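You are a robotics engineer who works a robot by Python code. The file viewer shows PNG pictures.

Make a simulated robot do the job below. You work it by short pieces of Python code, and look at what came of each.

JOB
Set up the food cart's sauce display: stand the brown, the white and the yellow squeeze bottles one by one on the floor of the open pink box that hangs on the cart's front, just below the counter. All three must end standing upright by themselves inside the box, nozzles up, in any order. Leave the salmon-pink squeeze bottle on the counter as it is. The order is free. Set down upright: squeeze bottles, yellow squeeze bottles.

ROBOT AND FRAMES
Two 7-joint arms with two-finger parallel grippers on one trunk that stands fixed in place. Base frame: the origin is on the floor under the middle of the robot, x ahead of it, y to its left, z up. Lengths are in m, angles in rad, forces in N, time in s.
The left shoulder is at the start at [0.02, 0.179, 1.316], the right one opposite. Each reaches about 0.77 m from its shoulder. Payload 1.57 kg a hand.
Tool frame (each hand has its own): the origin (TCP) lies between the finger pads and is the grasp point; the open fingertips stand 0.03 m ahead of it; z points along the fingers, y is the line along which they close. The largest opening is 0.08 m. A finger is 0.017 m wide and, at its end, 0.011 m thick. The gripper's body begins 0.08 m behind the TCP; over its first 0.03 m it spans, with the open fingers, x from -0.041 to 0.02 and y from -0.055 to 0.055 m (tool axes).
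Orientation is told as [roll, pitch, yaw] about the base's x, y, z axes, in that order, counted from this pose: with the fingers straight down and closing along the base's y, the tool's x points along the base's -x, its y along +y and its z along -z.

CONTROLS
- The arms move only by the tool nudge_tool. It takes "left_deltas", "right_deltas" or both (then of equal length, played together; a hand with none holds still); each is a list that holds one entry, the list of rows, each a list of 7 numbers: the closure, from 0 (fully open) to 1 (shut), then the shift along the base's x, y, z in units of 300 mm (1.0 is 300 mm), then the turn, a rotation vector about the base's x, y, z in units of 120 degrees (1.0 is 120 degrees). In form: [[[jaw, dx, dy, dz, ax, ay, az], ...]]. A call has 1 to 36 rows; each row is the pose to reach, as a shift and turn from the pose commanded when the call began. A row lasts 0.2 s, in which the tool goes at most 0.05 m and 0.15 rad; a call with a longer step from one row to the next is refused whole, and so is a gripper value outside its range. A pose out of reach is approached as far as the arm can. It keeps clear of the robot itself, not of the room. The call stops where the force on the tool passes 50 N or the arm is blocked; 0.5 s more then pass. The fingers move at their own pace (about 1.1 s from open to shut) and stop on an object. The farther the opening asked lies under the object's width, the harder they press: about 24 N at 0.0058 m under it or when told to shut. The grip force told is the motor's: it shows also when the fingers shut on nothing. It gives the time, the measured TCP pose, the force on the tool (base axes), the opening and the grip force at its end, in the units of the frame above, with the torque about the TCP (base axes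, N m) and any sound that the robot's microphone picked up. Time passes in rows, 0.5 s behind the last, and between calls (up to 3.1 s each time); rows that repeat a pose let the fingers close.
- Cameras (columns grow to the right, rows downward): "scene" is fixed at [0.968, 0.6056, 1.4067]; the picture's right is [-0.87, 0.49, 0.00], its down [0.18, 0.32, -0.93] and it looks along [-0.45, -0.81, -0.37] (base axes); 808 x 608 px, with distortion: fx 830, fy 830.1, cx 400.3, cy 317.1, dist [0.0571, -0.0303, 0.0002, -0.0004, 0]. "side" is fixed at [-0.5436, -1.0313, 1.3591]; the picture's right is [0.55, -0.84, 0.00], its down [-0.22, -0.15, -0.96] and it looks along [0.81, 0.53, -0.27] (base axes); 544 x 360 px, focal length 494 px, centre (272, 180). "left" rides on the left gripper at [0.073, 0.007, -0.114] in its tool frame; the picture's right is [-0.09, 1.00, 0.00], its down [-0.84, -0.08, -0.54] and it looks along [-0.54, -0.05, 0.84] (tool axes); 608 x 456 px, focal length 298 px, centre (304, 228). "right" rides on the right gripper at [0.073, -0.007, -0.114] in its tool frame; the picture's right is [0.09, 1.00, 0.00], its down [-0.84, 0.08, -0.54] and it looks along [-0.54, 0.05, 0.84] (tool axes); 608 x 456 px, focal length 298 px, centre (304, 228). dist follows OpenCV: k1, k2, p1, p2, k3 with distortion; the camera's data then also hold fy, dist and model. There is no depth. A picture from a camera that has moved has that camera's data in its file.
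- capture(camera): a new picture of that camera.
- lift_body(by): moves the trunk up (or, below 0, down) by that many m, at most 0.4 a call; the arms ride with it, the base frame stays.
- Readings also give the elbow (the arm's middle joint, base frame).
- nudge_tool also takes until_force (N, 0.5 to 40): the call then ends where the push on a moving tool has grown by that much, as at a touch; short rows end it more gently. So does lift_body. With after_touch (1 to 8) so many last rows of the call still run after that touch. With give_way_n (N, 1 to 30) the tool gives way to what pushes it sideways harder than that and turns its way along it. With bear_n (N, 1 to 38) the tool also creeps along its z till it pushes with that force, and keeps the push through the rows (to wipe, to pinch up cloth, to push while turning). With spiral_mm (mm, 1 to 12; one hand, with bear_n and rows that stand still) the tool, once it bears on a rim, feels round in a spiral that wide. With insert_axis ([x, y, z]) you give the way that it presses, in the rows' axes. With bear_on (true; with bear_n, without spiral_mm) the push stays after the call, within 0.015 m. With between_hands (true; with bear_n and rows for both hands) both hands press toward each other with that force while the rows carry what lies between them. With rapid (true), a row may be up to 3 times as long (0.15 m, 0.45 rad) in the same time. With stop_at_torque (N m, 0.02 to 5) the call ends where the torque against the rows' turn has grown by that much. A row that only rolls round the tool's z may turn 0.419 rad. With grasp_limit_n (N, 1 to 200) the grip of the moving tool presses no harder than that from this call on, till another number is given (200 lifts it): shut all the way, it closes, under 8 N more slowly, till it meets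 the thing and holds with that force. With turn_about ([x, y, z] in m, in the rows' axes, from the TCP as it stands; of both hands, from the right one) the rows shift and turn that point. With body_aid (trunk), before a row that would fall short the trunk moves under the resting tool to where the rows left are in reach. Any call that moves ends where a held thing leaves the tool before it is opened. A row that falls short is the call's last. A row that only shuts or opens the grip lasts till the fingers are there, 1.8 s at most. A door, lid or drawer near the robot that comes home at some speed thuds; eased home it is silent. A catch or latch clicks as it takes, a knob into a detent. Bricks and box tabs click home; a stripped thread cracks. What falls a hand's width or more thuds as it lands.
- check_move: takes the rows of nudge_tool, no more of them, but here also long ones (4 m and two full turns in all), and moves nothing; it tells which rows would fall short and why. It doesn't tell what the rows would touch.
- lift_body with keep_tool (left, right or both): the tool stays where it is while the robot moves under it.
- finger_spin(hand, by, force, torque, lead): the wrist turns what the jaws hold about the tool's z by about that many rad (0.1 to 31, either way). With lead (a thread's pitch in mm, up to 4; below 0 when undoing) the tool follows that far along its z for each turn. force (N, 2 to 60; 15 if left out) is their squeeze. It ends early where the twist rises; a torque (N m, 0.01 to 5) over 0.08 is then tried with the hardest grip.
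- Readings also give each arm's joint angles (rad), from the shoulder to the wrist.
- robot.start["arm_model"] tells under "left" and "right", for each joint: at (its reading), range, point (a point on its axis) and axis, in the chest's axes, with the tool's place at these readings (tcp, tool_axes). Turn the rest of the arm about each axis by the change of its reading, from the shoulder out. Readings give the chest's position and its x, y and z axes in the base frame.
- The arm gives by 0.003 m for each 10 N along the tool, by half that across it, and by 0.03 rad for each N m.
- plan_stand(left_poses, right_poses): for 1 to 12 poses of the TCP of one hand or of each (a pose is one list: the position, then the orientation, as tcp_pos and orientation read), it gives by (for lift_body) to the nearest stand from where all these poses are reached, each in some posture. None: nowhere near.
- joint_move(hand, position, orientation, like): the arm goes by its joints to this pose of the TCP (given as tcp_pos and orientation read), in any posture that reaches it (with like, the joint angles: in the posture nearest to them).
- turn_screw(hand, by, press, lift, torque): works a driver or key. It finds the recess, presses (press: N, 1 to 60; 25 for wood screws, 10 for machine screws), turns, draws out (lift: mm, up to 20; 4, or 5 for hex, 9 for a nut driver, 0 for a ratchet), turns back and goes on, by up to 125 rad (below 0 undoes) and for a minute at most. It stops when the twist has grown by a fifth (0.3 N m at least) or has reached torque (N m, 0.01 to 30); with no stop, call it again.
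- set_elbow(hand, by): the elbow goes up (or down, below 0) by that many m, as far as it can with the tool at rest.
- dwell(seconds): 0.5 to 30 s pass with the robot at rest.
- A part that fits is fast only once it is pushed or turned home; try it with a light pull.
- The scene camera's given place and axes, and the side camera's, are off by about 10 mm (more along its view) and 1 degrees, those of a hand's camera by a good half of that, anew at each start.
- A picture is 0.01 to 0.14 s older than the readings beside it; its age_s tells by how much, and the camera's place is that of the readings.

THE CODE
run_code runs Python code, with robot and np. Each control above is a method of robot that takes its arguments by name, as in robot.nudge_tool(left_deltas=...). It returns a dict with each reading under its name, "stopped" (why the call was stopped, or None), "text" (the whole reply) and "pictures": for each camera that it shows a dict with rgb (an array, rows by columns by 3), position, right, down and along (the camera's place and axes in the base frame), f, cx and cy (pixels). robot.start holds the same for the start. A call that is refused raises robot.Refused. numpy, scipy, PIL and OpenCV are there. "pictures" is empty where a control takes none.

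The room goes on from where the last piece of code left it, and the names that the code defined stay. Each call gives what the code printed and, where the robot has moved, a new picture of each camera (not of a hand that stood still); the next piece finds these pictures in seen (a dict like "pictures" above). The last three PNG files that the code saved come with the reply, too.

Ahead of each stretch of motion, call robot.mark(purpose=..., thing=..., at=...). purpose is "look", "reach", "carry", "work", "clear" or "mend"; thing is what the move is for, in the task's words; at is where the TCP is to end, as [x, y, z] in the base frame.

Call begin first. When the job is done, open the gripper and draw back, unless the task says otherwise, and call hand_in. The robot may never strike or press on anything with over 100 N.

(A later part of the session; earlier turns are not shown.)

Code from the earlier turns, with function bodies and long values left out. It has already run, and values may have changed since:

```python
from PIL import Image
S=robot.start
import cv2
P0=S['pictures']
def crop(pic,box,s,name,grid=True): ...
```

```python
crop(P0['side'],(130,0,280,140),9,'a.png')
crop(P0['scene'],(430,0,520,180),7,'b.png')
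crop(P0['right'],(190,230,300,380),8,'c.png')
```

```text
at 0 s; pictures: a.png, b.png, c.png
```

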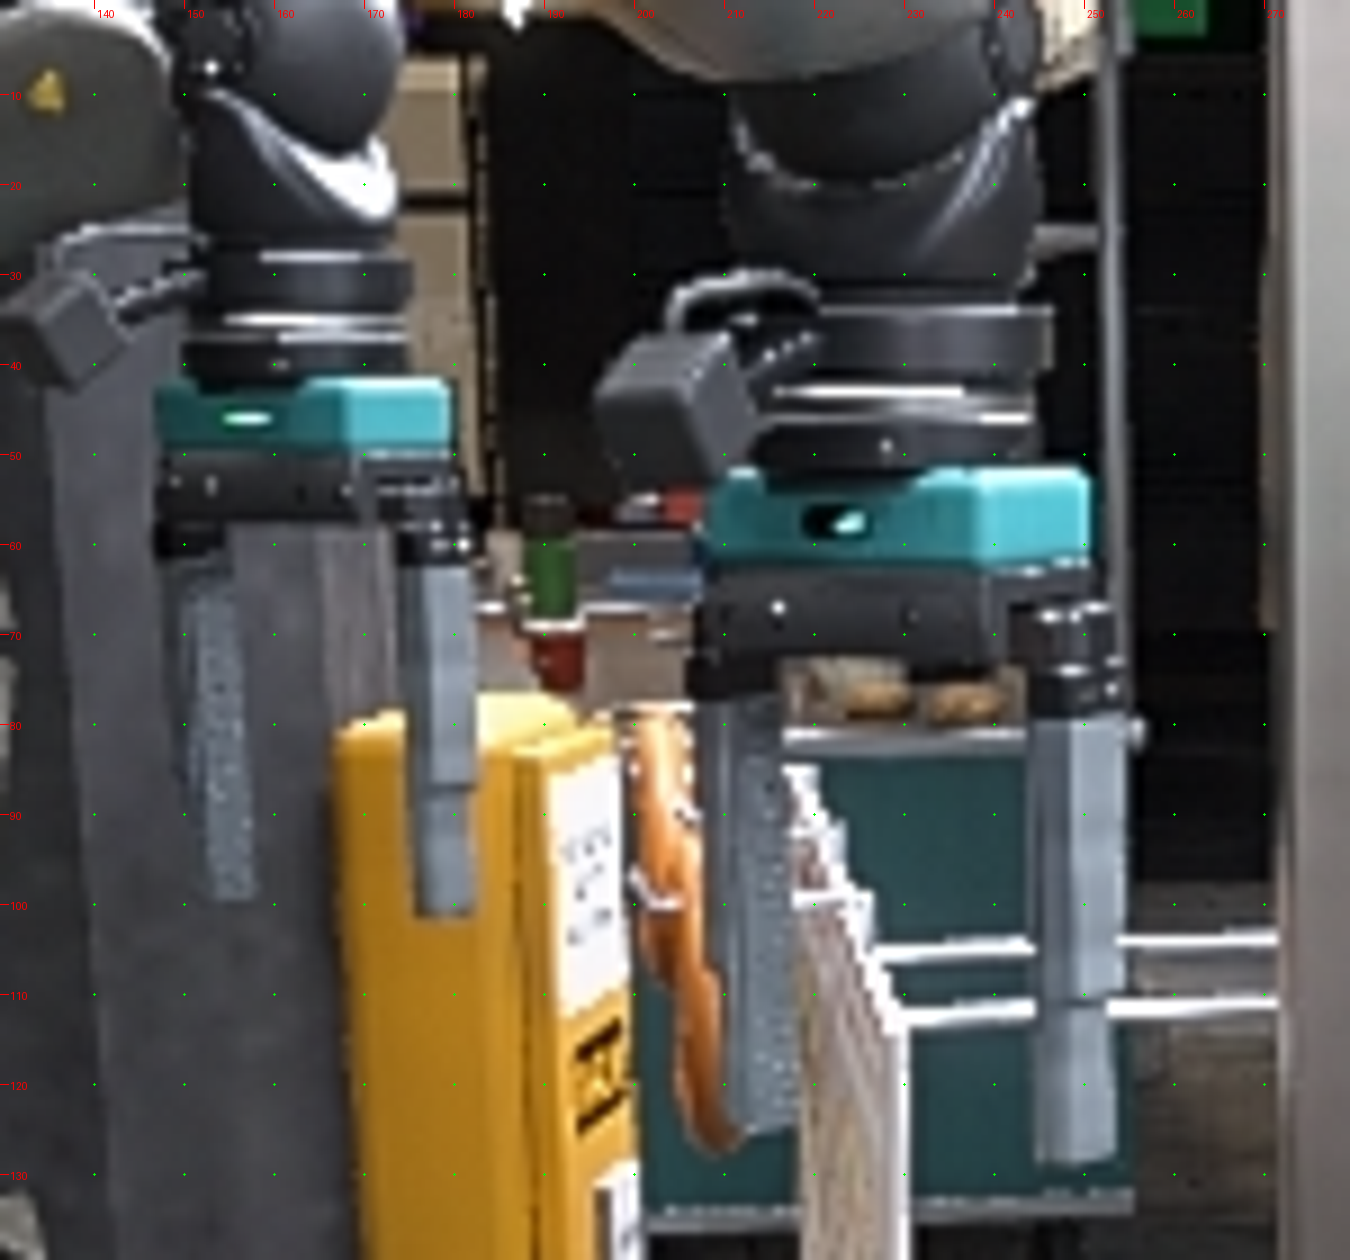

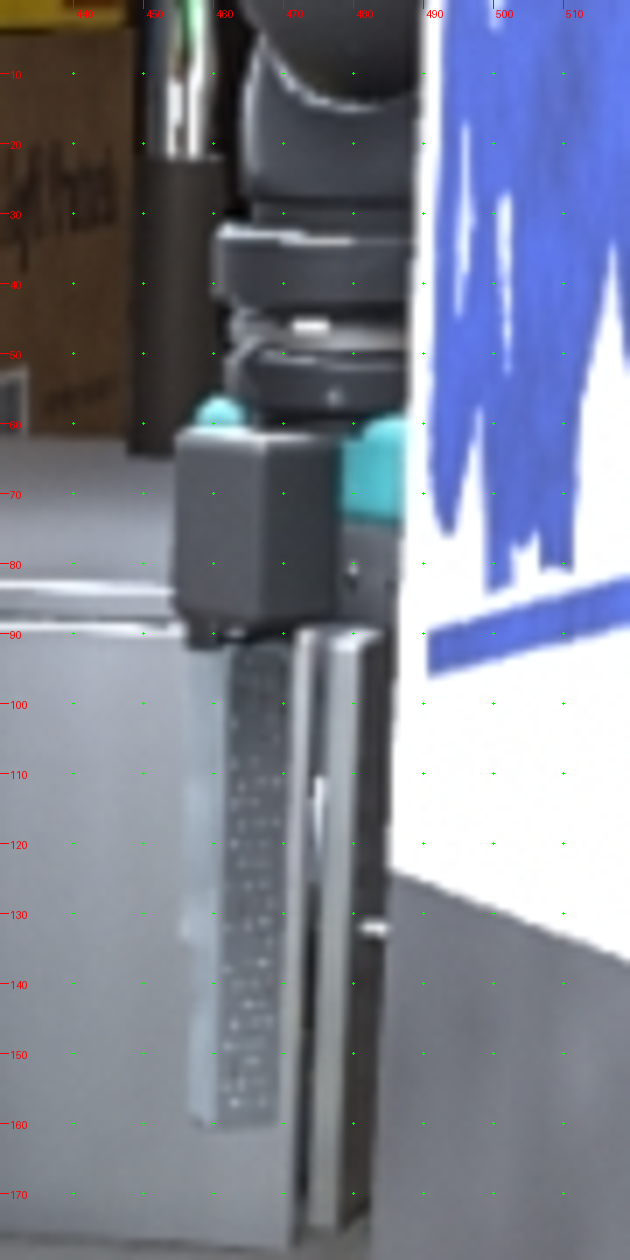

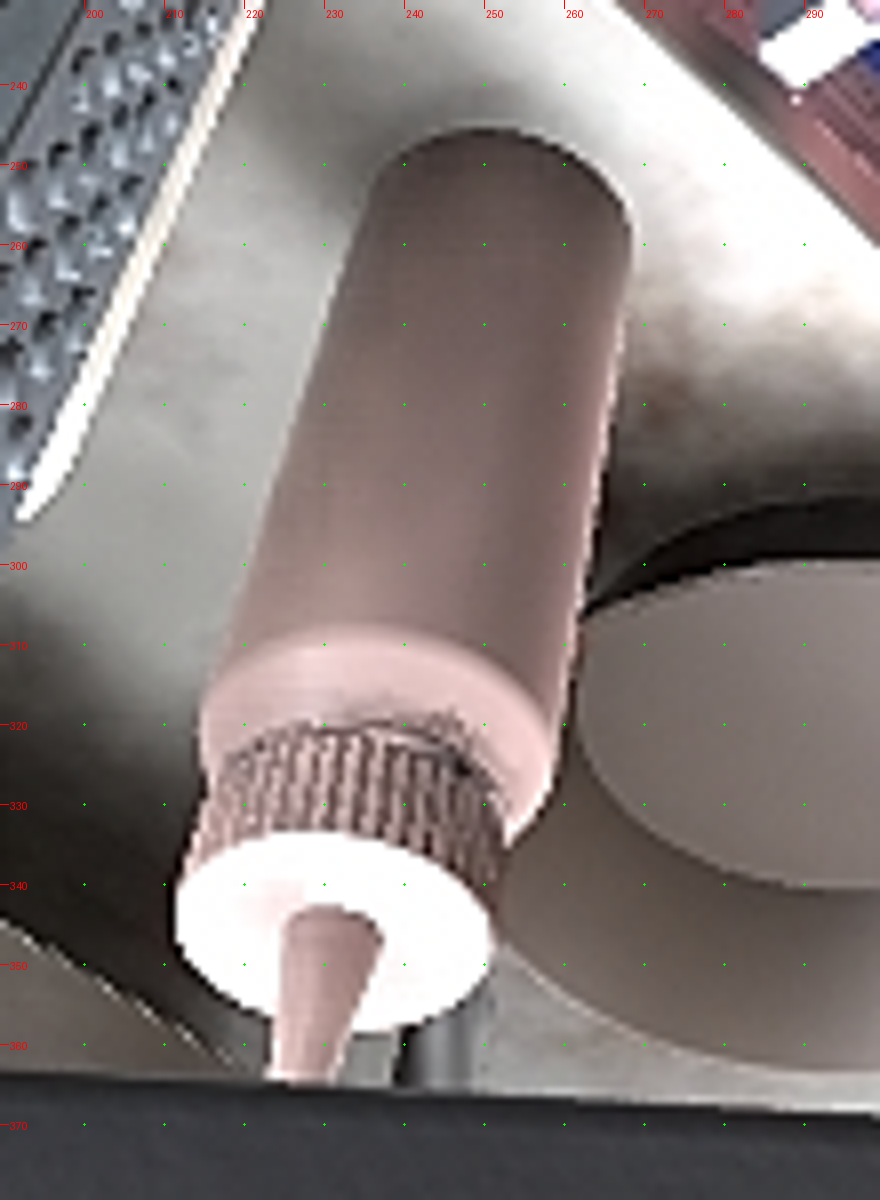

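```python
from scipy.spatial.transform import Rotation as Rot
from scipy.optimize import least_squares
def camR(c): return np.array([c['right'],c['down'],c['along']]).T   # cam->base
def adj(c,d):
    c2=dict(c); R=camR(c); R2=R@Rot.from_rotvec(d[3:6]).as_matrix()
    c2['position']=np.array(c['position'])+R@d[:3]; c2['right'],c2['down'],c2['along']=R2.T
    return c2
def proj(c,X):
    X=np.atleast_2d(X); q=(X-np.array(c['position']))@camR(c)
    x=q[:,0]/q[:,2]; y=q[:,1]/q[:,2]
    if 'dist' in c:
        k1,k2,p1,p2,k3=c['dist']; r2=x*x+y*y; g=1+k1*r2+k2*r2**2+k3*r2**3
        x,y=x*g+2*p1*x*y+p2*(r2+2*x*x), y*g+p1*(r2+2*y*y)+2*p2*x*y
    return np.c_[c['f']*x+c['cx']-0.5, c.get('fy',c['f'])*y+c['cy']-0.5]
def ray(c,uv):
    u,v=uv[0]+0.5,uv[1]+0.5
    if 'dist' in c:
        K=np.array([[c['f'],0,c['cx']],[0,c['fy'],c['cy']],[0,0,1]])
        x,y=cv2.undistortPoints(np.array([[[u,v]]],float),K,np.array(c['dist']))[0,0]
    else: x,y=(u-c['cx'])/c['f'],(v-c['cy'])/c['f']
    d=camR(c)@np.array([x,y,1]); return np.array(c['position']),d/np.linalg.norm(d)
def tri(obs):
    A=np.zeros((3,3));b=np.zeros(3)
    for c,uv in obs:
        o,d=ray(c,uv); M=np.eye(3)-np.outer(d,d); A+=M;b+=M@o
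    return np.linalg.solve(A,b)
def onz(c,uv,z):
    o,d=ray(c,uv); return o+d*(z-o[2])/d[2]
obs={
'NB':dict(right=(296.5,205.5),left=(119.5,149.5),side=(283.5,250.3),scene=(361.5,409)),
'NF':dict(right=(331,179.5),left=(139,110.5),side=(252,253.3)),
'FF':dict(right=(404,268.5),left=(272.5,203.5),side=(238.7,217.5),scene=(358,518.5)),
'FB':dict(right=(373,285.5),left=(245.5,233),side=(265.5,216),scene=(294,506.5)),
'PN':dict(right=(292,234.5),left=(95,174.5),side=(288,220.5),scene=(351.5,362)),
'PF':dict(right=(372.3,312.5),left=(232.8,255.5),side=(270,192.3),scene=(285.3,444)),
'FBfl':dict(right=(367.5,260),left=(254.5,209),side=(265,241.5)),
'NBfl':dict(left=(144,137),scene=(363.5,459.5)),
'NFbot':dict(right=(327,163),left=(161,102.5),side=(253,284)),
'FFbot':dict(left=(275,185),scene=(358,578)),
'brtip':dict(side=(319,132.5),scene=(304,205.5)),
'brcap':dict(side=(319,147.3),scene=(305.2,229.3),right=(231.3,346)),
'whtip':dict(side=(331.2,140.5),scene=(328.3,190.5)),
'whcap':dict(side=(331,156),scene=(329,212.7)),
'yetip':dict(side=(368,157.5),scene=(354.7,167.5)),
'yecap':dict(side=(367.3,175.7),scene=(354.8,188.7)),
'bolt1':dict(right=(559.5,136),left=(448,30),side=(98,290.5)),
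'bolt2':dict(right=(449,181.5),left=(342,109),side=(181,291.5)),
'ctrcorner':dict(left=(333,328),side=(261,165)),
'drain':dict(right=(293,83),left=(209,59)),
}
known=[('side',(249,128.7),[0.2567,-0.3837-0.0455,1.1824]),('side',(215,125.3),[0.2567,-0.3437,1.1824]),
('side',(179,101.3),[0.3963,-0.1005,1.2017]),('side',(155.3,99.4),[0.3963,-0.015,1.2017]),('scene',(464.3,160.5),[0.2567,-0.4237,1.1824])]
cn=['scene','side','left','right']; names=list(obs)
X0=np.array([tri([(P0[k],uv) for k,uv in obs[n].items()]) for n in names])
def res(p,show=False):
    C={k:adj(P0[k],p[6*i:6*i+6]) for i,k in enumerate(cn)}; X=p[24:].reshape(-1,3); r=[]
    for i,k in enumerate(cn):
        s=1 if i<2 else 0.55
        r+=list(p[6*i:6*i+3]/(np.array([.006,.006,.01])*s))+list(p[6*i+3:6*i+6]/(0.011*s))
    for n,x in zip(names,X):
        for k,uv in obs[n].items():
            e=proj(C[k],x)[0]-uv; r+=list(e/0.7)
            if show and np.abs(e).max()>1: print('  res',n,k,e.round(1))
    for k,uv,x in known:
        e=proj(C[k],x)[0]-uv; r+=list(e/0.8)
        if show: print('known',k,e.round(1))
    return np.array(r)
sol=least_squares(res,np.r_[np.zeros(24),X0.ravel()],loss='soft_l1')
res(sol.x,True)
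D={k:sol.x[6*i:6*i+6] for i,k in enumerate(cn)}
C0={k:adj(P0[k],D[k]) for k in cn}
for k in cn: print(k,(D[k][:3]*1000).round(1),np.degrees(D[k][3:]).round(2))
PT=dict(zip(names,sol.x[24:].reshape(-1,3)))
for n,x0 in zip(names,X0): print(n,PT[n].round(4),x0.round(3))
```

```text
res FF right [ 1.1 -0.6]
  res FB left [ 2.3 -1.9]
  res bolt2 left [-0.3  1.5]
known side [-0.5 -0.1]
known side [ 1.  -0.4]
known side [-0.2  0.4]
known side [0.4 0.3]
known scene [0.2 0.1]
scene [ 6.6  1.3 -7.8] [ 0.67  0.61 -0.03]
side [-0.6  0.7 15.3] [-0.4  -0.96  0.2 ]
left [-1.8 -0.   1.6] [ 0.18 -0.24  0.35]
right [-0.8  0.5  0.3] [-0.34 -0.32  0.02]
NB [ 0.4562 -0.384   0.8321] [ 0.469 -0.389  0.824]
NF [ 0.3977 -0.3258  0.8311] [ 0.403 -0.33   0.831]
FF [ 0.5891 -0.1368  0.8311] [ 0.602 -0.138  0.826]
FB [ 0.6459 -0.1964  0.8323] [ 0.661 -0.199  0.827]
PN [ 0.4698 -0.3882  0.9102] [ 0.483 -0.393  0.903]
PF [ 0.6469 -0.212   0.9103] [ 0.662 -0.214  0.905]
FBfl [ 0.6423 -0.1936  0.7462] [ 0.652 -0.197  0.745]
NBfl [ 0.4575 -0.3791  0.7485] [ 0.47  -0.393  0.727]
NFbot [ 0.4005 -0.3264  0.7435] [ 0.406 -0.33   0.744]
FFbot [ 0.5891 -0.1387  0.7446] [ 0.602 -0.141  0.733]
brtip [ 0.5089 -0.4517  1.1366] [ 0.533 -0.457  1.135]
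brcap [ 0.5079 -0.4528  1.1013] [ 0.529 -0.457  1.095]
whtip [ 0.4377 -0.5223  1.137 ] [ 0.464 -0.526  1.134]
whcap [ 0.437  -0.5233  1.1021] [ 0.463 -0.527  1.099]
yetip [ 0.3225 -0.6604  1.1386] [ 0.35  -0.664  1.133]
yecap [ 0.3233 -0.6601  1.1023] [ 0.352 -0.664  1.096]
bolt1 [0.3422 0.2603 0.5763] [0.343 0.246 0.593]
bolt2 [0.4833 0.0284 0.578 ] [0.486 0.022 0.586]
ctrcorner [ 0.8425 -0.0393  0.9294] [ 0.873 -0.041  0.926]
drain [ 0.3581 -0.425  -0.0025] [ 0.357 -0.421 -0.003]
at 0 s; pictures: none, as the robot has not moved
```

```python
from PIL import ImageDraw
U=(PT['FF']+PT['FB']-PT['NF']-PT['NB']); U[2]=0; U/=np.linalg.norm(U); V=np.cross([0,0,1],U)
BC=(PT['FF']+PT['FB']+PT['NF']+PT['NB'])/4
def uv(p): p=np.array(p)-BC*[1,1,0]; return np.array([p@U,p@V,p[2]])
def xy(u,v,z): return BC*[1,1,0]+u*U+v*V+np.array([0,0,z])
print('U',U,np.degrees(np.arctan2(U[1],U[0])),'BC',BC)
for n in names: print(n,uv(PT[n]).round(4))
more={'grill handle near end':dict(side=(411,138),scene=(258,178),right=(16,381)),
'griddle top corner':dict(side=(419,95),scene=(281,102)),
'grill top corner far':dict(side=(359,71),scene=(100,118)),
'knob':dict(side=(362,153),scene=(170,272),left=(48,353)),
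'drawer handle far':dict(side=(394,191),scene=(318,209)),
'ybox bottom':dict(left=(377,245),right=(537,341),side=(189,154)),
'sticker':dict(left=(429,99),right=(566,211),side=(137,222)),
'pan c':dict(right=(296,316),scene=(236,374)),
}
for n,o in more.items():
    X=tri([(C0[k],p) for k,p in o.items()]); print(n,X.round(3),uv(X).round(3),[np.round(proj(C0[k],X)[0]-p,1).tolist() for k,p in o.items()])
print('edge',[uv(onz(C0['right'],p,0.93)).round(4) for p in [(17,0),(205,175),(270,234),(340,298)]], [uv(onz(C0['left'],p,0.93)).round(4) for p in [(80,184),(170,236)]],[uv(onz(C0['scene'],p,0.93)).round(4) for p in [(240,464),(346,345)]],[uv(onz(C0['side'],p,0.93)).round(4) for p in [(355,299),(300,222)]])
prof=[(0.002,0.029),(0.137,0.029),(0.151,0.0245),(0.172,0.0245),(0.172,0.007),(0.207,0.003)]
def overlay(cam,bots,box,s,name,extra=()):
    im=Image.fromarray(cam['rgb']).crop(box); im=im.resize((im.width*s,im.height*s),Image.BICUBIC); d=ImageDraw.Draw(im)
    a=np.linspace(0,2*np.pi,49)
    def pl(X,col):
        if (((X-np.array(cam['position']))@np.array(cam['along']))<0.02).any(): return
        q=(proj(cam,X)-box[:2]+0.5)*s; d.line([tuple(x) for x in q],fill=col)
    for b in bots:
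        for h,r in prof: pl(np.array(b)+np.c_[r*np.cos(a),r*np.sin(a),h+0*a],(0,90,255))
    for X in extra: pl(np.array(X),(0,200,0))
    im.save(name)
ZC=0.93
B={k:np.r_[(PT[k+'tip'][:2]+PT[k+'cap'][:2])/2,ZC] for k in ['br','wh','ye']}
overlay(C0['right'],B.values(),(0,90,300,380),5,'a.png')
overlay(C0['side'],B.values(),(290,120,400,275),8,'b.png')
overlay(C0['scene'],B.values(),(270,155,400,360),6,'c.png')
```

```text
U [0.71119633 0.70299345 0.        ] 44.667664818326884 BC [ 0.52223493 -0.26074496  0.83163356]
NB [-0.1336 -0.0412  0.8321]
NF [-0.1343  0.0412  0.8311]
FF [0.1347 0.0412 0.8311]
FB [ 0.1332 -0.0412  0.8323]
PN [-0.1269 -0.0538  0.9102]
PF [ 0.1229 -0.053   0.9103]
FBfl [ 0.1326 -0.0366  0.7462]
NBfl [-0.1293 -0.0386  0.7485]
NFbot [-0.1327  0.0389  0.7435]
FFbot [0.1334 0.0398 0.7446]
brtip [-0.1437 -0.1264  1.1366]
brcap [-0.1452 -0.1265  1.1013]
whtip [-0.244  -0.1266  1.137 ]
whcap [-0.2452 -0.1268  1.1021]
yetip [-0.4231 -0.1438  1.1386]
yecap [-0.4222 -0.1442  1.1023]
bolt1 [0.2382 0.4971 0.5763]
bolt2 [0.1756 0.233  0.578 ]
ctrcorner [ 0.3834 -0.0677  0.9294]
drain [-0.2322 -0.0014 -0.0025]
grill handle near end [ 0.507 -0.669  1.145] [-0.298 -0.279  1.145] [[-4.6, 0.5], [-7.4, -5.6], [-0.3, -10.7]]
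griddle top corner [ 0.43  -0.714  1.248] [-0.384 -0.258  1.248] [[-0.1, 0.2], [-0.1, -0.3]]
grill top corner far [ 0.771 -0.432  1.271] [ 0.057 -0.297  1.271] [[0.2, -1.1], [0.8, 2.5]]
knob [ 0.695 -0.485  1.057] [-0.035 -0.281  1.057] [[0.4, -0.6], [0.5, 0.5], [0.5, -0.5]]
drawer handle far [ 0.378 -0.695  1.064] [-0.408 -0.208  1.064] [[0.2, -0.3], [0.2, 0.3]]
ybox bottom [0.567 0.028 1.017] [0.234 0.174 1.017] [[1.6, -1.7], [2.6, -1.5], [2.4, -0.6]]
sticker [0.432 0.151 0.808] [0.225 0.356 0.808] [[-0.0, 0.4], [-1.2, -0.2], [-0.6, -0.4]]
pan c [ 0.648 -0.37   0.936] [ 0.013 -0.166  0.936] [[-1.3, 2.0], [2.6, 2.2]]
edge [array([-0.5505, -0.0721,  0.93  ]), array([-0.2937, -0.0724,  0.93  ]), array([-0.1606, -0.0706,  0.93  ]), array([ 0.0292, -0.0687,  0.93  ])] [array([-0.1325, -0.0675,  0.93  ]), array([ 0.0143, -0.0688,  0.93  ])] [array([ 0.2087, -0.0695,  0.93  ]), array([-0.1424, -0.0675,  0.93  ])] [array([-0.5711, -0.0734,  0.93  ]), array([-0.1945, -0.069 ,  0.93  ])]
at 0 s; pictures: a.png, b.png, c.png
```

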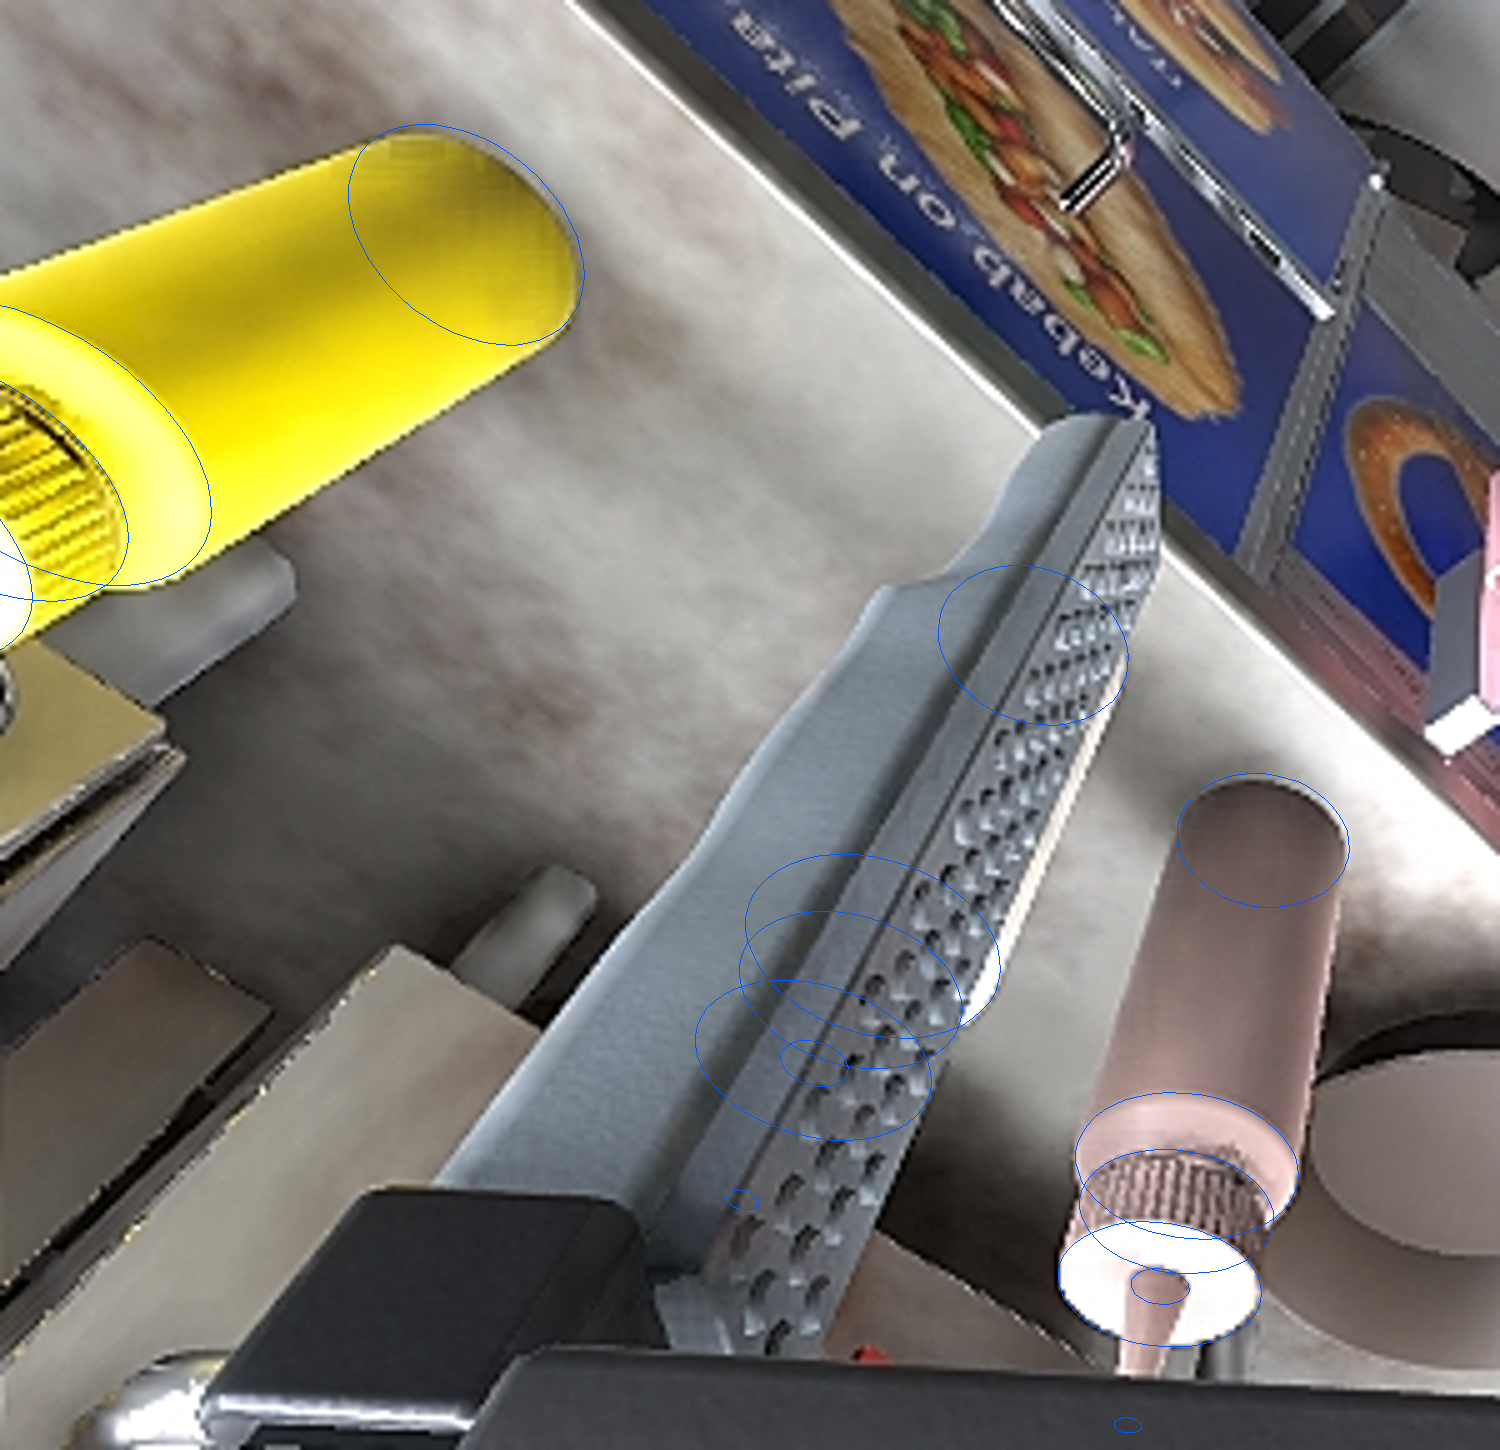

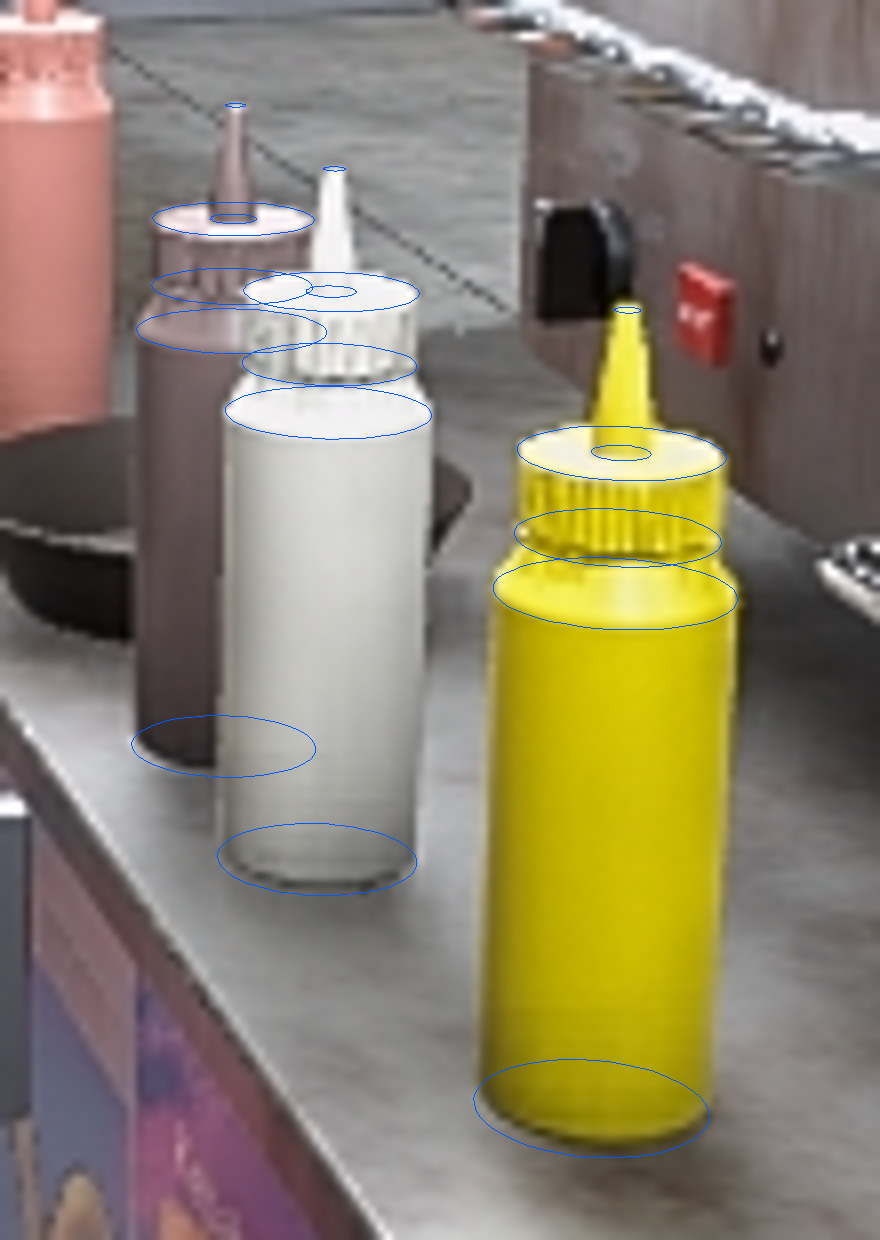

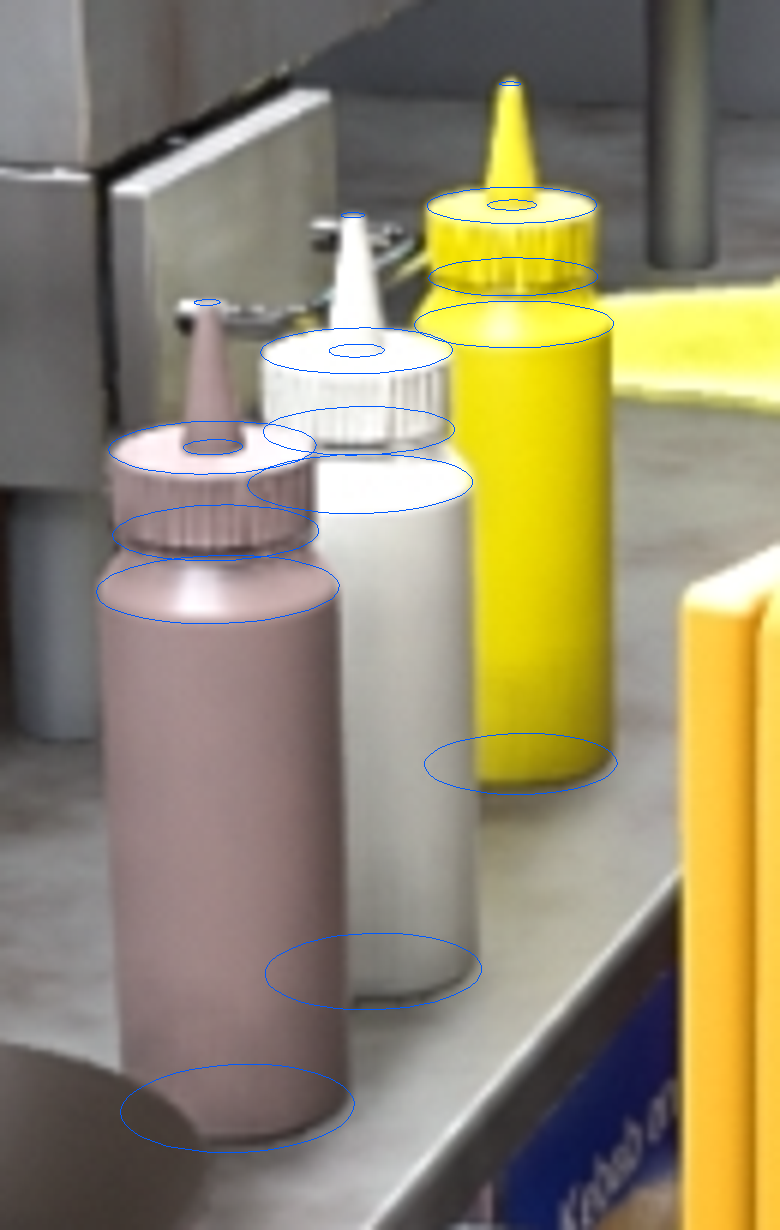

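```python
R0=np.diag([-1.,1,-1])
def RR(az,tilt): return Rot.from_euler('xyz',[0,-np.radians(tilt),np.radians(az)]).as_matrix()@R0
def rpy(R): return Rot.from_matrix(R@R0).as_euler('xyz')
ZC=0.931; ZF=0.747; HG=0.119; AH=0.012; TILT=35
for k in B: B[k][2]=ZC
def grasp(base,az,tilt=None):
    R=RR(az,TILT if tilt is None else tilt); return np.array(base)+[0,0,HG]-AH*R[:,2]
def boxpts(x,y,z,n=6):
    g=np.meshgrid(np.linspace(*x,n),np.linspace(*y,n),np.linspace(*z,2*n)); return np.stack([a.ravel() for a in g],1)
def handpts(gap):
    h=gap/2; P=[]
    for s in(1,-1):
        P+= [boxpts((-.0085,.0085),(s*h,s*(h+.011)),(0,.03)), boxpts((-.011,.011),(s*h,s*(h+.016)),(-.08,0))]
    P+=[boxpts((-.041,.02),(-.058,.058),(-.115,-.08),12),boxpts((-.04,.04),(-.04,.04),(-.25,-.115),8),boxpts((.055,.11),(-.03,.016),(-.155,-.10))]
    return np.vstack(P)
def dbox(Q,lo,hi): return np.linalg.norm(np.maximum(0,np.maximum(np.array(lo)-Q,Q-np.array(hi))),axis=1).min()
def dbot(W,b):
    r=np.linalg.norm(W[:,:2]-b[:2],axis=1); z=W[:,2]-b[2]
    return min(np.hypot(np.maximum(0,r-R),np.maximum(0,z-H)).min() for R,H in[(.029,.142),(.0245,.172),(.007,.207)])
def clear(p,R,gap,bots=()):
    W=handpts(gap)@R.T+p; Q=np.c_[(W-BC)@U,(W-BC)@V,W[:,2]]
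    d=dict(ctr=dbox(Q,(-2,-1,.91),(.39,-.068,.932)),front=dbox(Q,(-2,-1,0),(.39,-.088,.92)),pn=dbox(Q,(-.135,-.09,.82),(-.118,-.041,.911)),pf=dbox(Q,(.115,-.09,.82),(.133,-.041,.911)),rim=dbox(Q,(-.134,-.041,.74),(.134,.041,.832)),grill=dbox(Q,(-1,-1,1.0),(.1,-.2,1.3)))
    for i,b in enumerate(bots): d['b%d'%i]=dbot(W,np.array(b))
    return {k:round(float(v)*1000) for k,v in d.items()}
SL=[0.085,0.008,-0.069]
for i,u in enumerate(SL):
    for az in(-10,0,10,20):
        p=grasp(xy(u,0,ZF),az); R=RR(az,TILT); nb=[xy(x,0,ZF) for x in SL[:i]][-1:]
        print(u,az,clear(p,R,0.074,nb),'passing edge',clear(p+[0,0,.06],R,0.074,nb)['ctr'])
cmd={'p':np.array(S['right_tcp_pos']),'R':RR(0,0)}
def rows_of(poses):
    return [[float(j),*((p-cmd['p'])/0.3).tolist(),*(Rot.from_matrix(R@cmd['R'].T).as_rotvec()/np.radians(120)).tolist()] for j,p,R in poses]
seq=[]
for k,az,u in[('br',-30,SL[0]),('wh',-35,SL[1]),('ye',-50,SL[2])]:
    R=RR(az,TILT); g=grasp(B[k],az); R2=RR(5,TILT); q=grasp(xy(u,0,ZF),5)
    seq+=[(0,g-0.09*R[:,2],R),(0,g,R),(0,g+[0,0,.035],R),(0,q+[0,0,.2],R2),(0,q,R2),(0,q-.12*R2[:,2],R2)]
r=robot.check_move(right_deltas=[rows_of(seq)]); print(r)
```

```text
0.085 -10 {'ctr': 45, 'front': 46, 'pn': 133, 'pf': 48, 'rim': 14, 'grill': 185} passing edge 26
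0.085 0 {'ctr': 38, 'front': 42, 'pn': 124, 'pf': 44, 'rim': 14, 'grill': 176} passing edge 22
0.085 10 {'ctr': 32, 'front': 39, 'pn': 116, 'pf': 37, 'rim': 14, 'grill': 167} passing edge 19
0.085 20 {'ctr': 26, 'front': 37, 'pn': 92, 'pf': 30, 'rim': 14, 'grill': 159} passing edge 17
0.008 -10 {'ctr': 45, 'front': 46, 'pn': 74, 'pf': 80, 'rim': 14, 'grill': 185, 'b0': 2} passing edge 26
0.008 0 {'ctr': 38, 'front': 42, 'pn': 63, 'pf': 88, 'rim': 14, 'grill': 176, 'b0': 9} passing edge 22
0.008 10 {'ctr': 32, 'front': 39, 'pn': 52, 'pf': 95, 'rim': 14, 'grill': 167, 'b0': 17} passing edge 19
0.008 20 {'ctr': 26, 'front': 37, 'pn': 47, 'pf': 101, 'rim': 14, 'grill': 159, 'b0': 24} passing edge 17
-0.069 -10 {'ctr': 45, 'front': 46, 'pn': 11, 'pf': 145, 'rim': 14, 'grill': 185, 'b0': 2} passing edge 26
-0.069 0 {'ctr': 38, 'front': 42, 'pn': 11, 'pf': 152, 'rim': 14, 'grill': 176, 'b0': 9} passing edge 22
-0.069 10 {'ctr': 32, 'front': 39, 'pn': 9, 'pf': 159, 'rim': 14, 'grill': 167, 'b0': 17} passing edge 19
-0.069 20 {'ctr': 26, 'front': 37, 'pn': 5, 'pf': 167, 'rim': 14, 'grill': 159, 'b0': 24} passing edge 17
{'stopped': None, 'text': 'every row is in reach', 'every row is in reach': '', 'pictures': {}}
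at 0 s; pictures: scene, side
```

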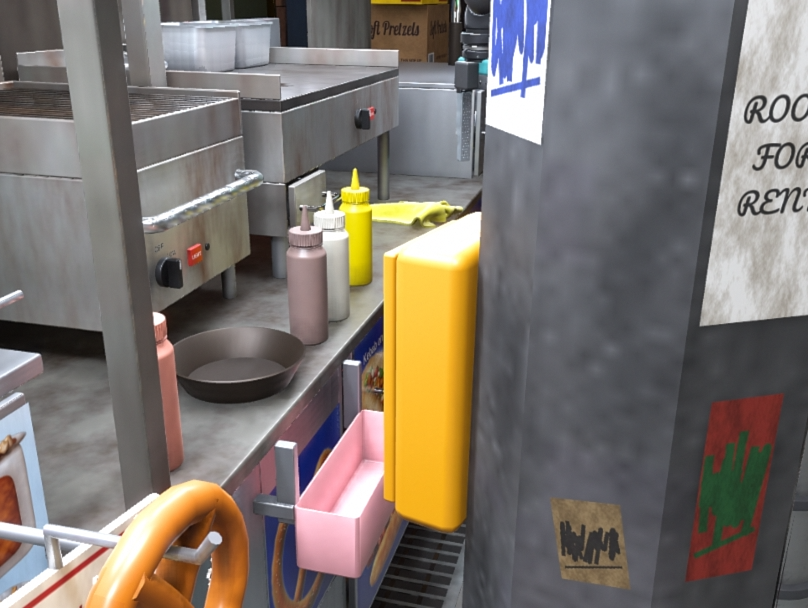

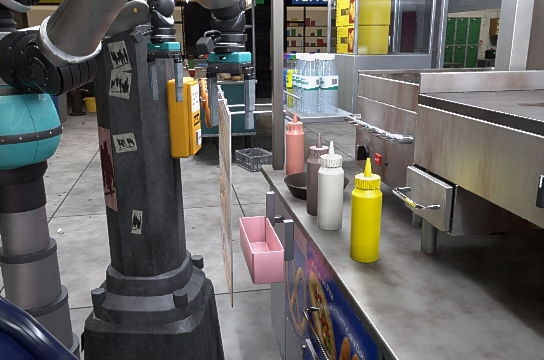

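```python
X=tri([(C0['side'],(231,112)),(C0['scene'],(157,494))]); print('banner corner',uv(X).round(3))
from scipy.ndimage import gaussian_filter1d
cmd.update(az=0.,tilt=0.,jaw=0.)
def path(wps,step=0.035,ang=0.12,blend=0.012):
    # wps: (pos, az, tilt, jaw); rounded corners, eased start and end
    K=np.array([[*cmd['p'],cmd['az'],cmd['tilt'],cmd['jaw']]]+[[*w[0],*w[1:]] for w in wps],float)
    def L(K):
        d=np.diff(K,axis=0); return np.r_[0,np.cumsum(np.maximum(np.linalg.norm(d[:,:3],axis=1),np.radians(np.hypot(d[:,3],d[:,4]))*step/ang)+1e-9)]
    s=L(K); t=np.linspace(0,s[-1],max(int(s[-1]/0.001),5)); F=np.stack([np.interp(t,s,K[:,i]) for i in range(6)],1)
    if len(wps)>1 and blend>0:
        m=len(F)-1; G=np.vstack([2*F[0]-F[m:0:-1],F,2*F[-1]-F[-2::-1]]); F=gaussian_filter1d(G,blend/0.001,axis=0)[m:m+len(F)]
    s=L(F); n=2
    while True:
        w=np.minimum(1,np.minimum(np.arange(n)+0.8,n-0.2-np.arange(n))/2.2)
        if s[-1]/w.sum()<=step: break
        n+=1
    t=np.cumsum(w)/w.sum()*s[-1]
    return np.stack([np.interp(t,s,F[:,i]) for i in range(6)],1)
def poses(F): return [(np.clip(f[5],0,1),f[:3],RR(f[3],f[4])) for f in F]
def show(r):
    for k in r:
        if k.startswith('right') or k in('stopped','t','chest position','left_tcp_pos','left_force') or 'sound' in k: print(k,r[k])
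    ex=[k for k in r if k not in S]; 
    if ex: print({k:r[k] for k in ex})
def go(F,**kw):
    r=robot.nudge_tool(right_deltas=[rows_of(poses(F))],**kw); f=F[-1]
    cmd.update(p=f[:3].copy(),az=f[3],tilt=f[4],jaw=f[5],R=RR(f[3],f[4]))
    if r['stopped']: cmd['p']=np.array(r['right_tcp_pos'])
    show(r); print('cmd',cmd['p'].round(4),rpy(cmd['R']).round(3)); return r
def minclear(F,bots,gap=0.08):
    o={}
    for f in F:
        for k,v in clear(f[:3],RR(f[3],f[4]),gap,bots).items(): o[k]=min(o.get(k,999),v)
    return o
SL=[0.088,0.013,-0.062]; AZP=10
az=-35; g=grasp(B['br'],az); R=RR(az,TILT); pre=g-0.075*R[:,2]
F=path([(g-0.15*R[:,2]+[-.01,.01,-.01],az+3,TILT-3,0),(pre,az,TILT,0)],blend=0.02)
print(len(F),minclear(F,B.values()),minclear([[*g,az,TILT,0]],B.values()))
print(robot.check_move(right_deltas=[rows_of(poses(F))])['text'])
if min(minclear(F,B.values()).values())>8:
    robot.mark(purpose='reach',thing='brown squeeze bottle',at=g.tolist())
    r=go(F)
```

```text
banner corner [0.51  0.023 1.099]
11 {'ctr': 160, 'front': 172, 'pn': 181, 'pf': 282, 'rim': 262, 'grill': 90, 'b0': 23, 'b1': 24, 'b2': 198} {'ctr': 98, 'front': 110, 'pn': 124, 'pf': 242, 'rim': 214, 'grill': 47, 'b0': 11, 'b1': 14, 'b2': 192}
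every row is in reach
stopped None
t 2.7
left_tcp_pos [0.3963, -0.055, 1.2318]
left_force [0.4, -0.4, 0.6]
right_tcp_pos [0.4676, -0.4261, 1.1199]
right_orientation [0.004, -0.614, -0.614]
right_force [0.3, -0.7, 0.4]
right_ft_torque [-0.01, 0.02, 0.01]
right_finger_gap 0.08
right_grip_force 0.0
right_joint angles [-0.634, 2.286, 0.084, 1.805, 1.253, -0.648, 1.559]
right_elbow [0.1536, -0.3974, 1.4572]
right joints allow a turn about the tool's z of [1.571, -4.712]
chest position [-0.0, -0.0008, 1.3158]
{"right joints allow a turn about the tool's z of": [1.571, -4.712]}
cmd [ 0.4675 -0.4236  1.1213] [-0.    -0.611 -0.611]
at 3 s; pictures: scene, right, side
```

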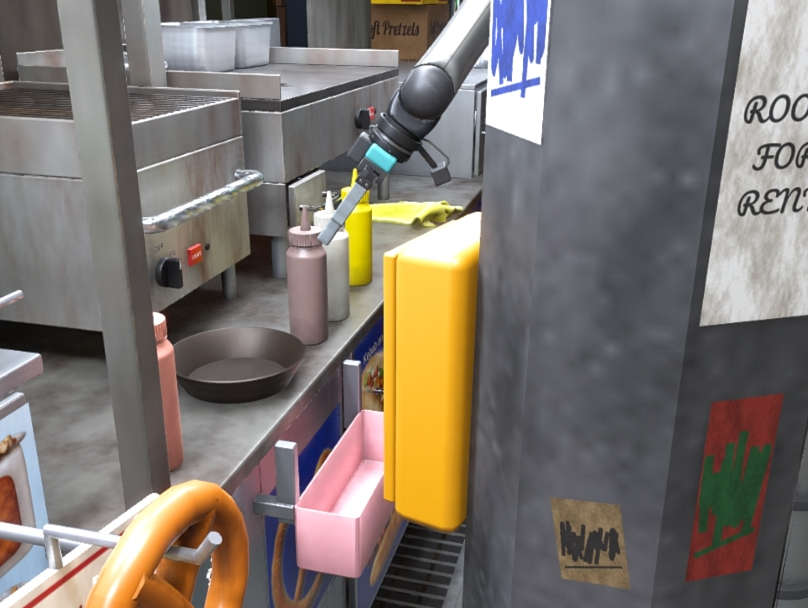

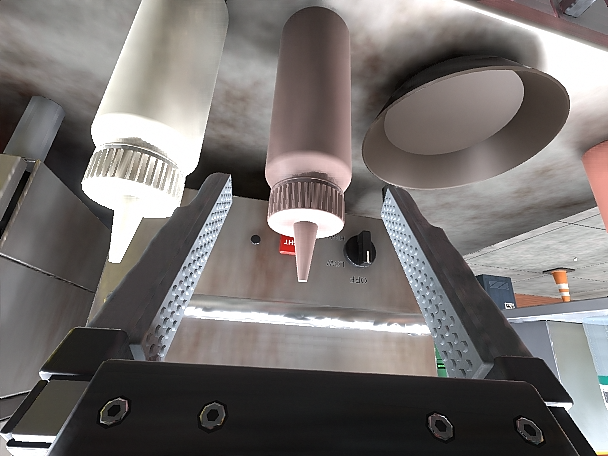

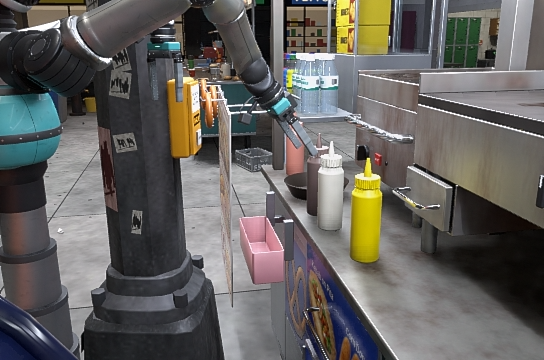

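```python
P1=dict(seen); r1=r
c=adj(P1['right'],D['right'])
def fingers(r,gap=None):
    R=Rot.from_euler('xyz',r['right_orientation']).as_matrix()@R0; p=np.array(r['right_tcp_pos']); h=r['right_finger_gap']/2
    return [np.array([[.0085,s*h,-.06],[.0085,s*h,.03],[-.0085,s*h,.03],[-.0085,s*h,-.06]])@R.T+p for s in(1,-1)]
overlay(c,B.values(),(50,0,450,320),4,'a.png',fingers(r))
overlay(adj(P1['scene'],D['scene']),B.values(),(270,120,460,360),5,'b.png',fingers(r))
print(P1['right']['position'],r['pictures'].keys())
```

```text
[ 0.36   -0.3606  1.1716] dict_keys([])
at 3 s; pictures: a.png, b.png
```

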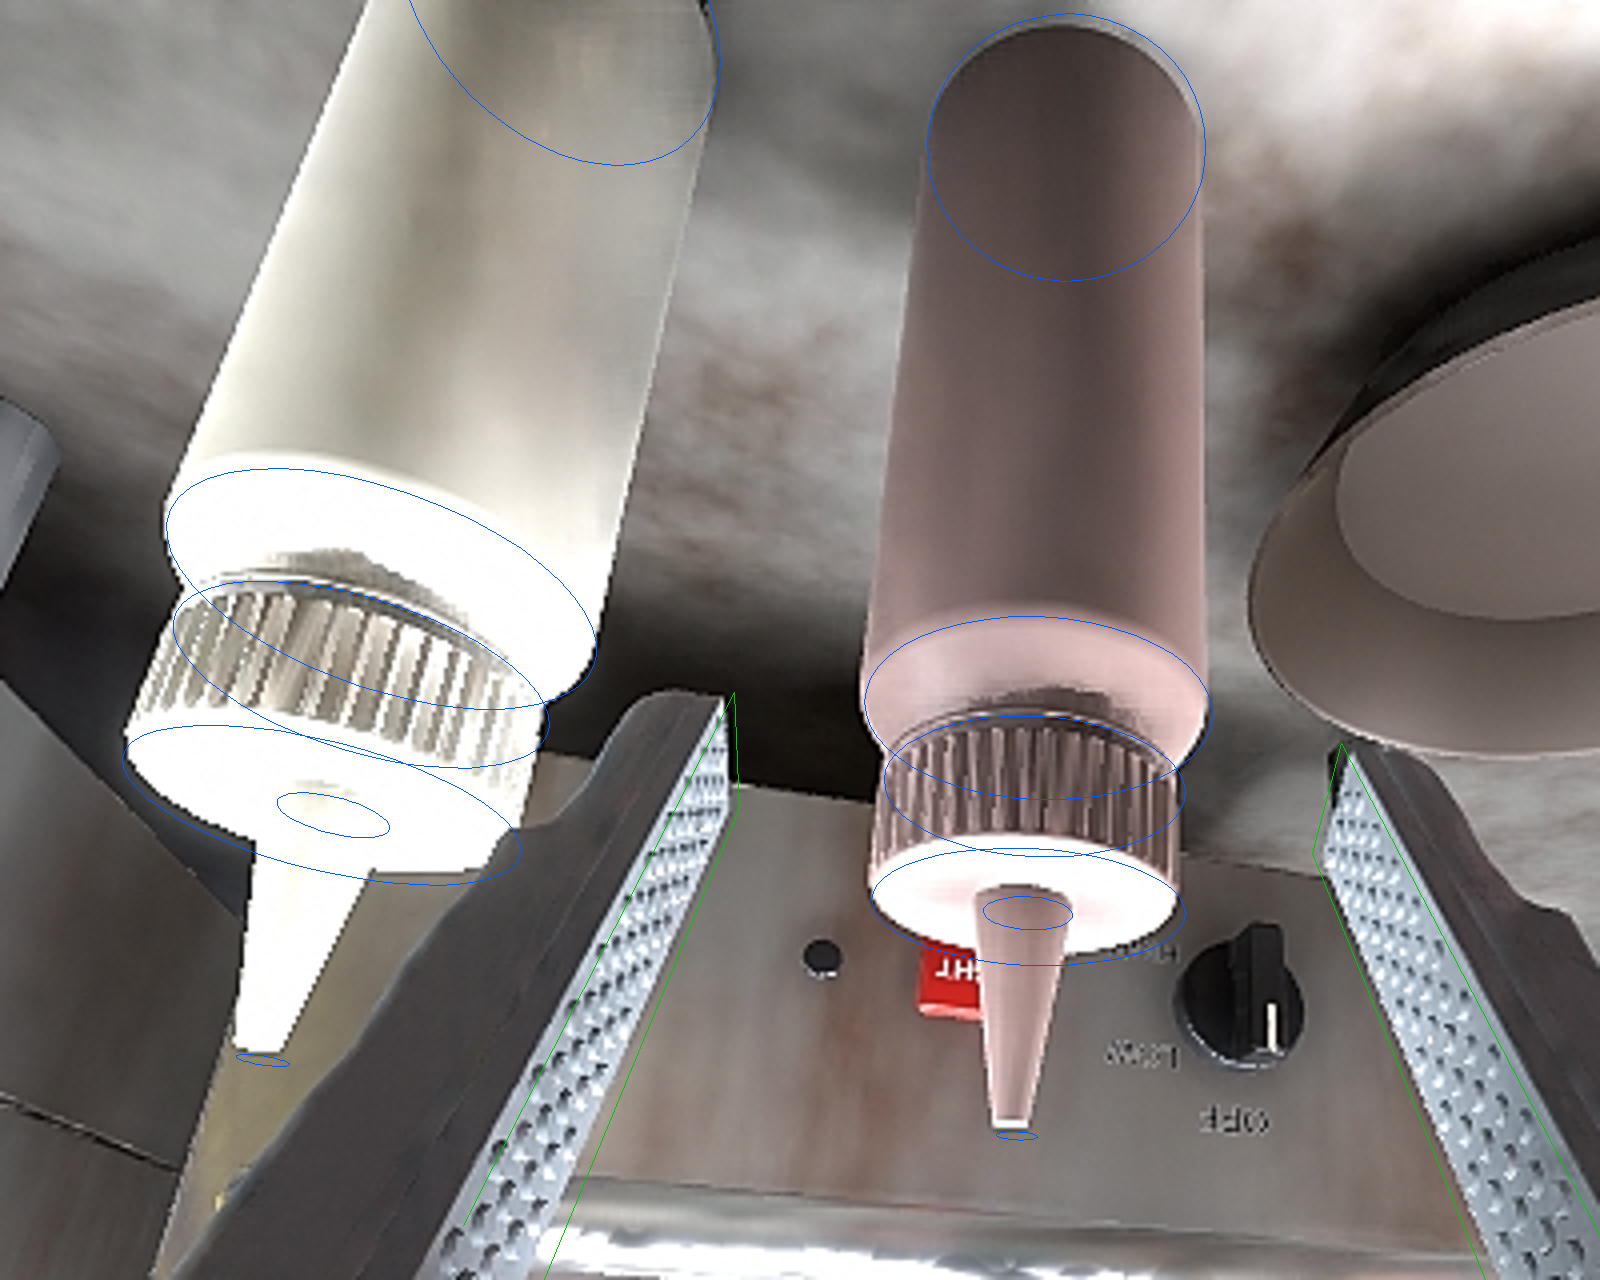

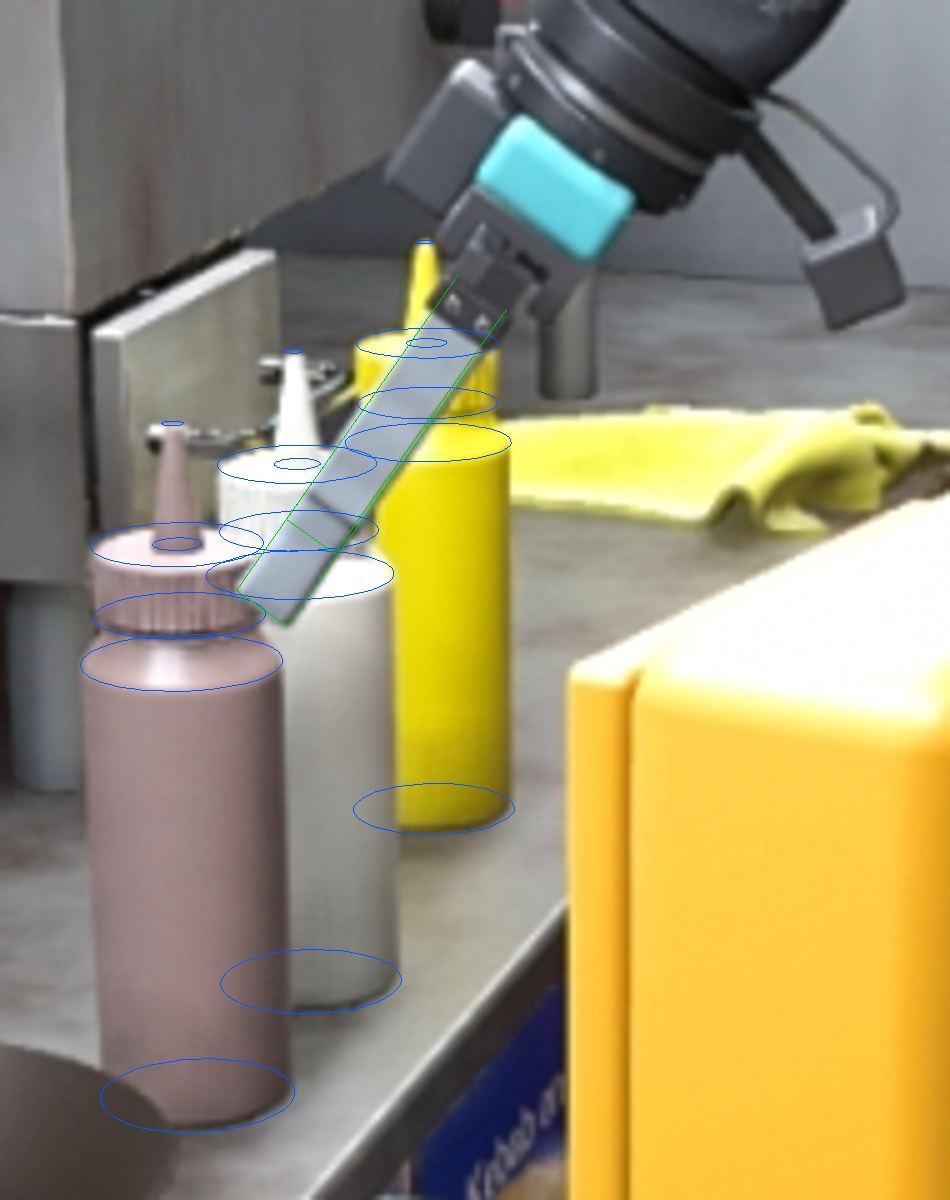

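```python
cmd['p']=cmd['p']+[0,-0.002,-0.0015]
F=path([(g,az,TILT,0)],step=0.025)
F=np.vstack([F,F[-1]]); F[-1,5]=1
r=go(F,grasp_limit_n=15)
```

```text
stopped None
t 5.4
left_tcp_pos [0.3962, -0.0551, 1.2317]
left_force [0.2, -0.4, -0.3]
right_tcp_pos [0.5018, -0.4471, 1.0582]
right_orientation [-0.003, -0.612, -0.614]
right_force [-0.6, -0.8, -0.1]
right_ft_torque [-0.11, 0.05, -0.04]
right_finger_gap 0.057
right_grip_force 13.8
right_joint angles [-0.96, 2.321, 0.199, 1.545, 1.237, -0.518, 1.564]
right_elbow [0.2028, -0.3891, 1.4099]
right joints allow a turn about the tool's z of [1.571, -4.712]
chest position [-0.0001, -0.0009, 1.3158]
{"right joints allow a turn about the tool's z of": [1.571, -4.712]}
cmd [ 0.5028 -0.4483  1.0598] [-0.    -0.611 -0.611]
at 5 s; pictures: scene, right, side
```

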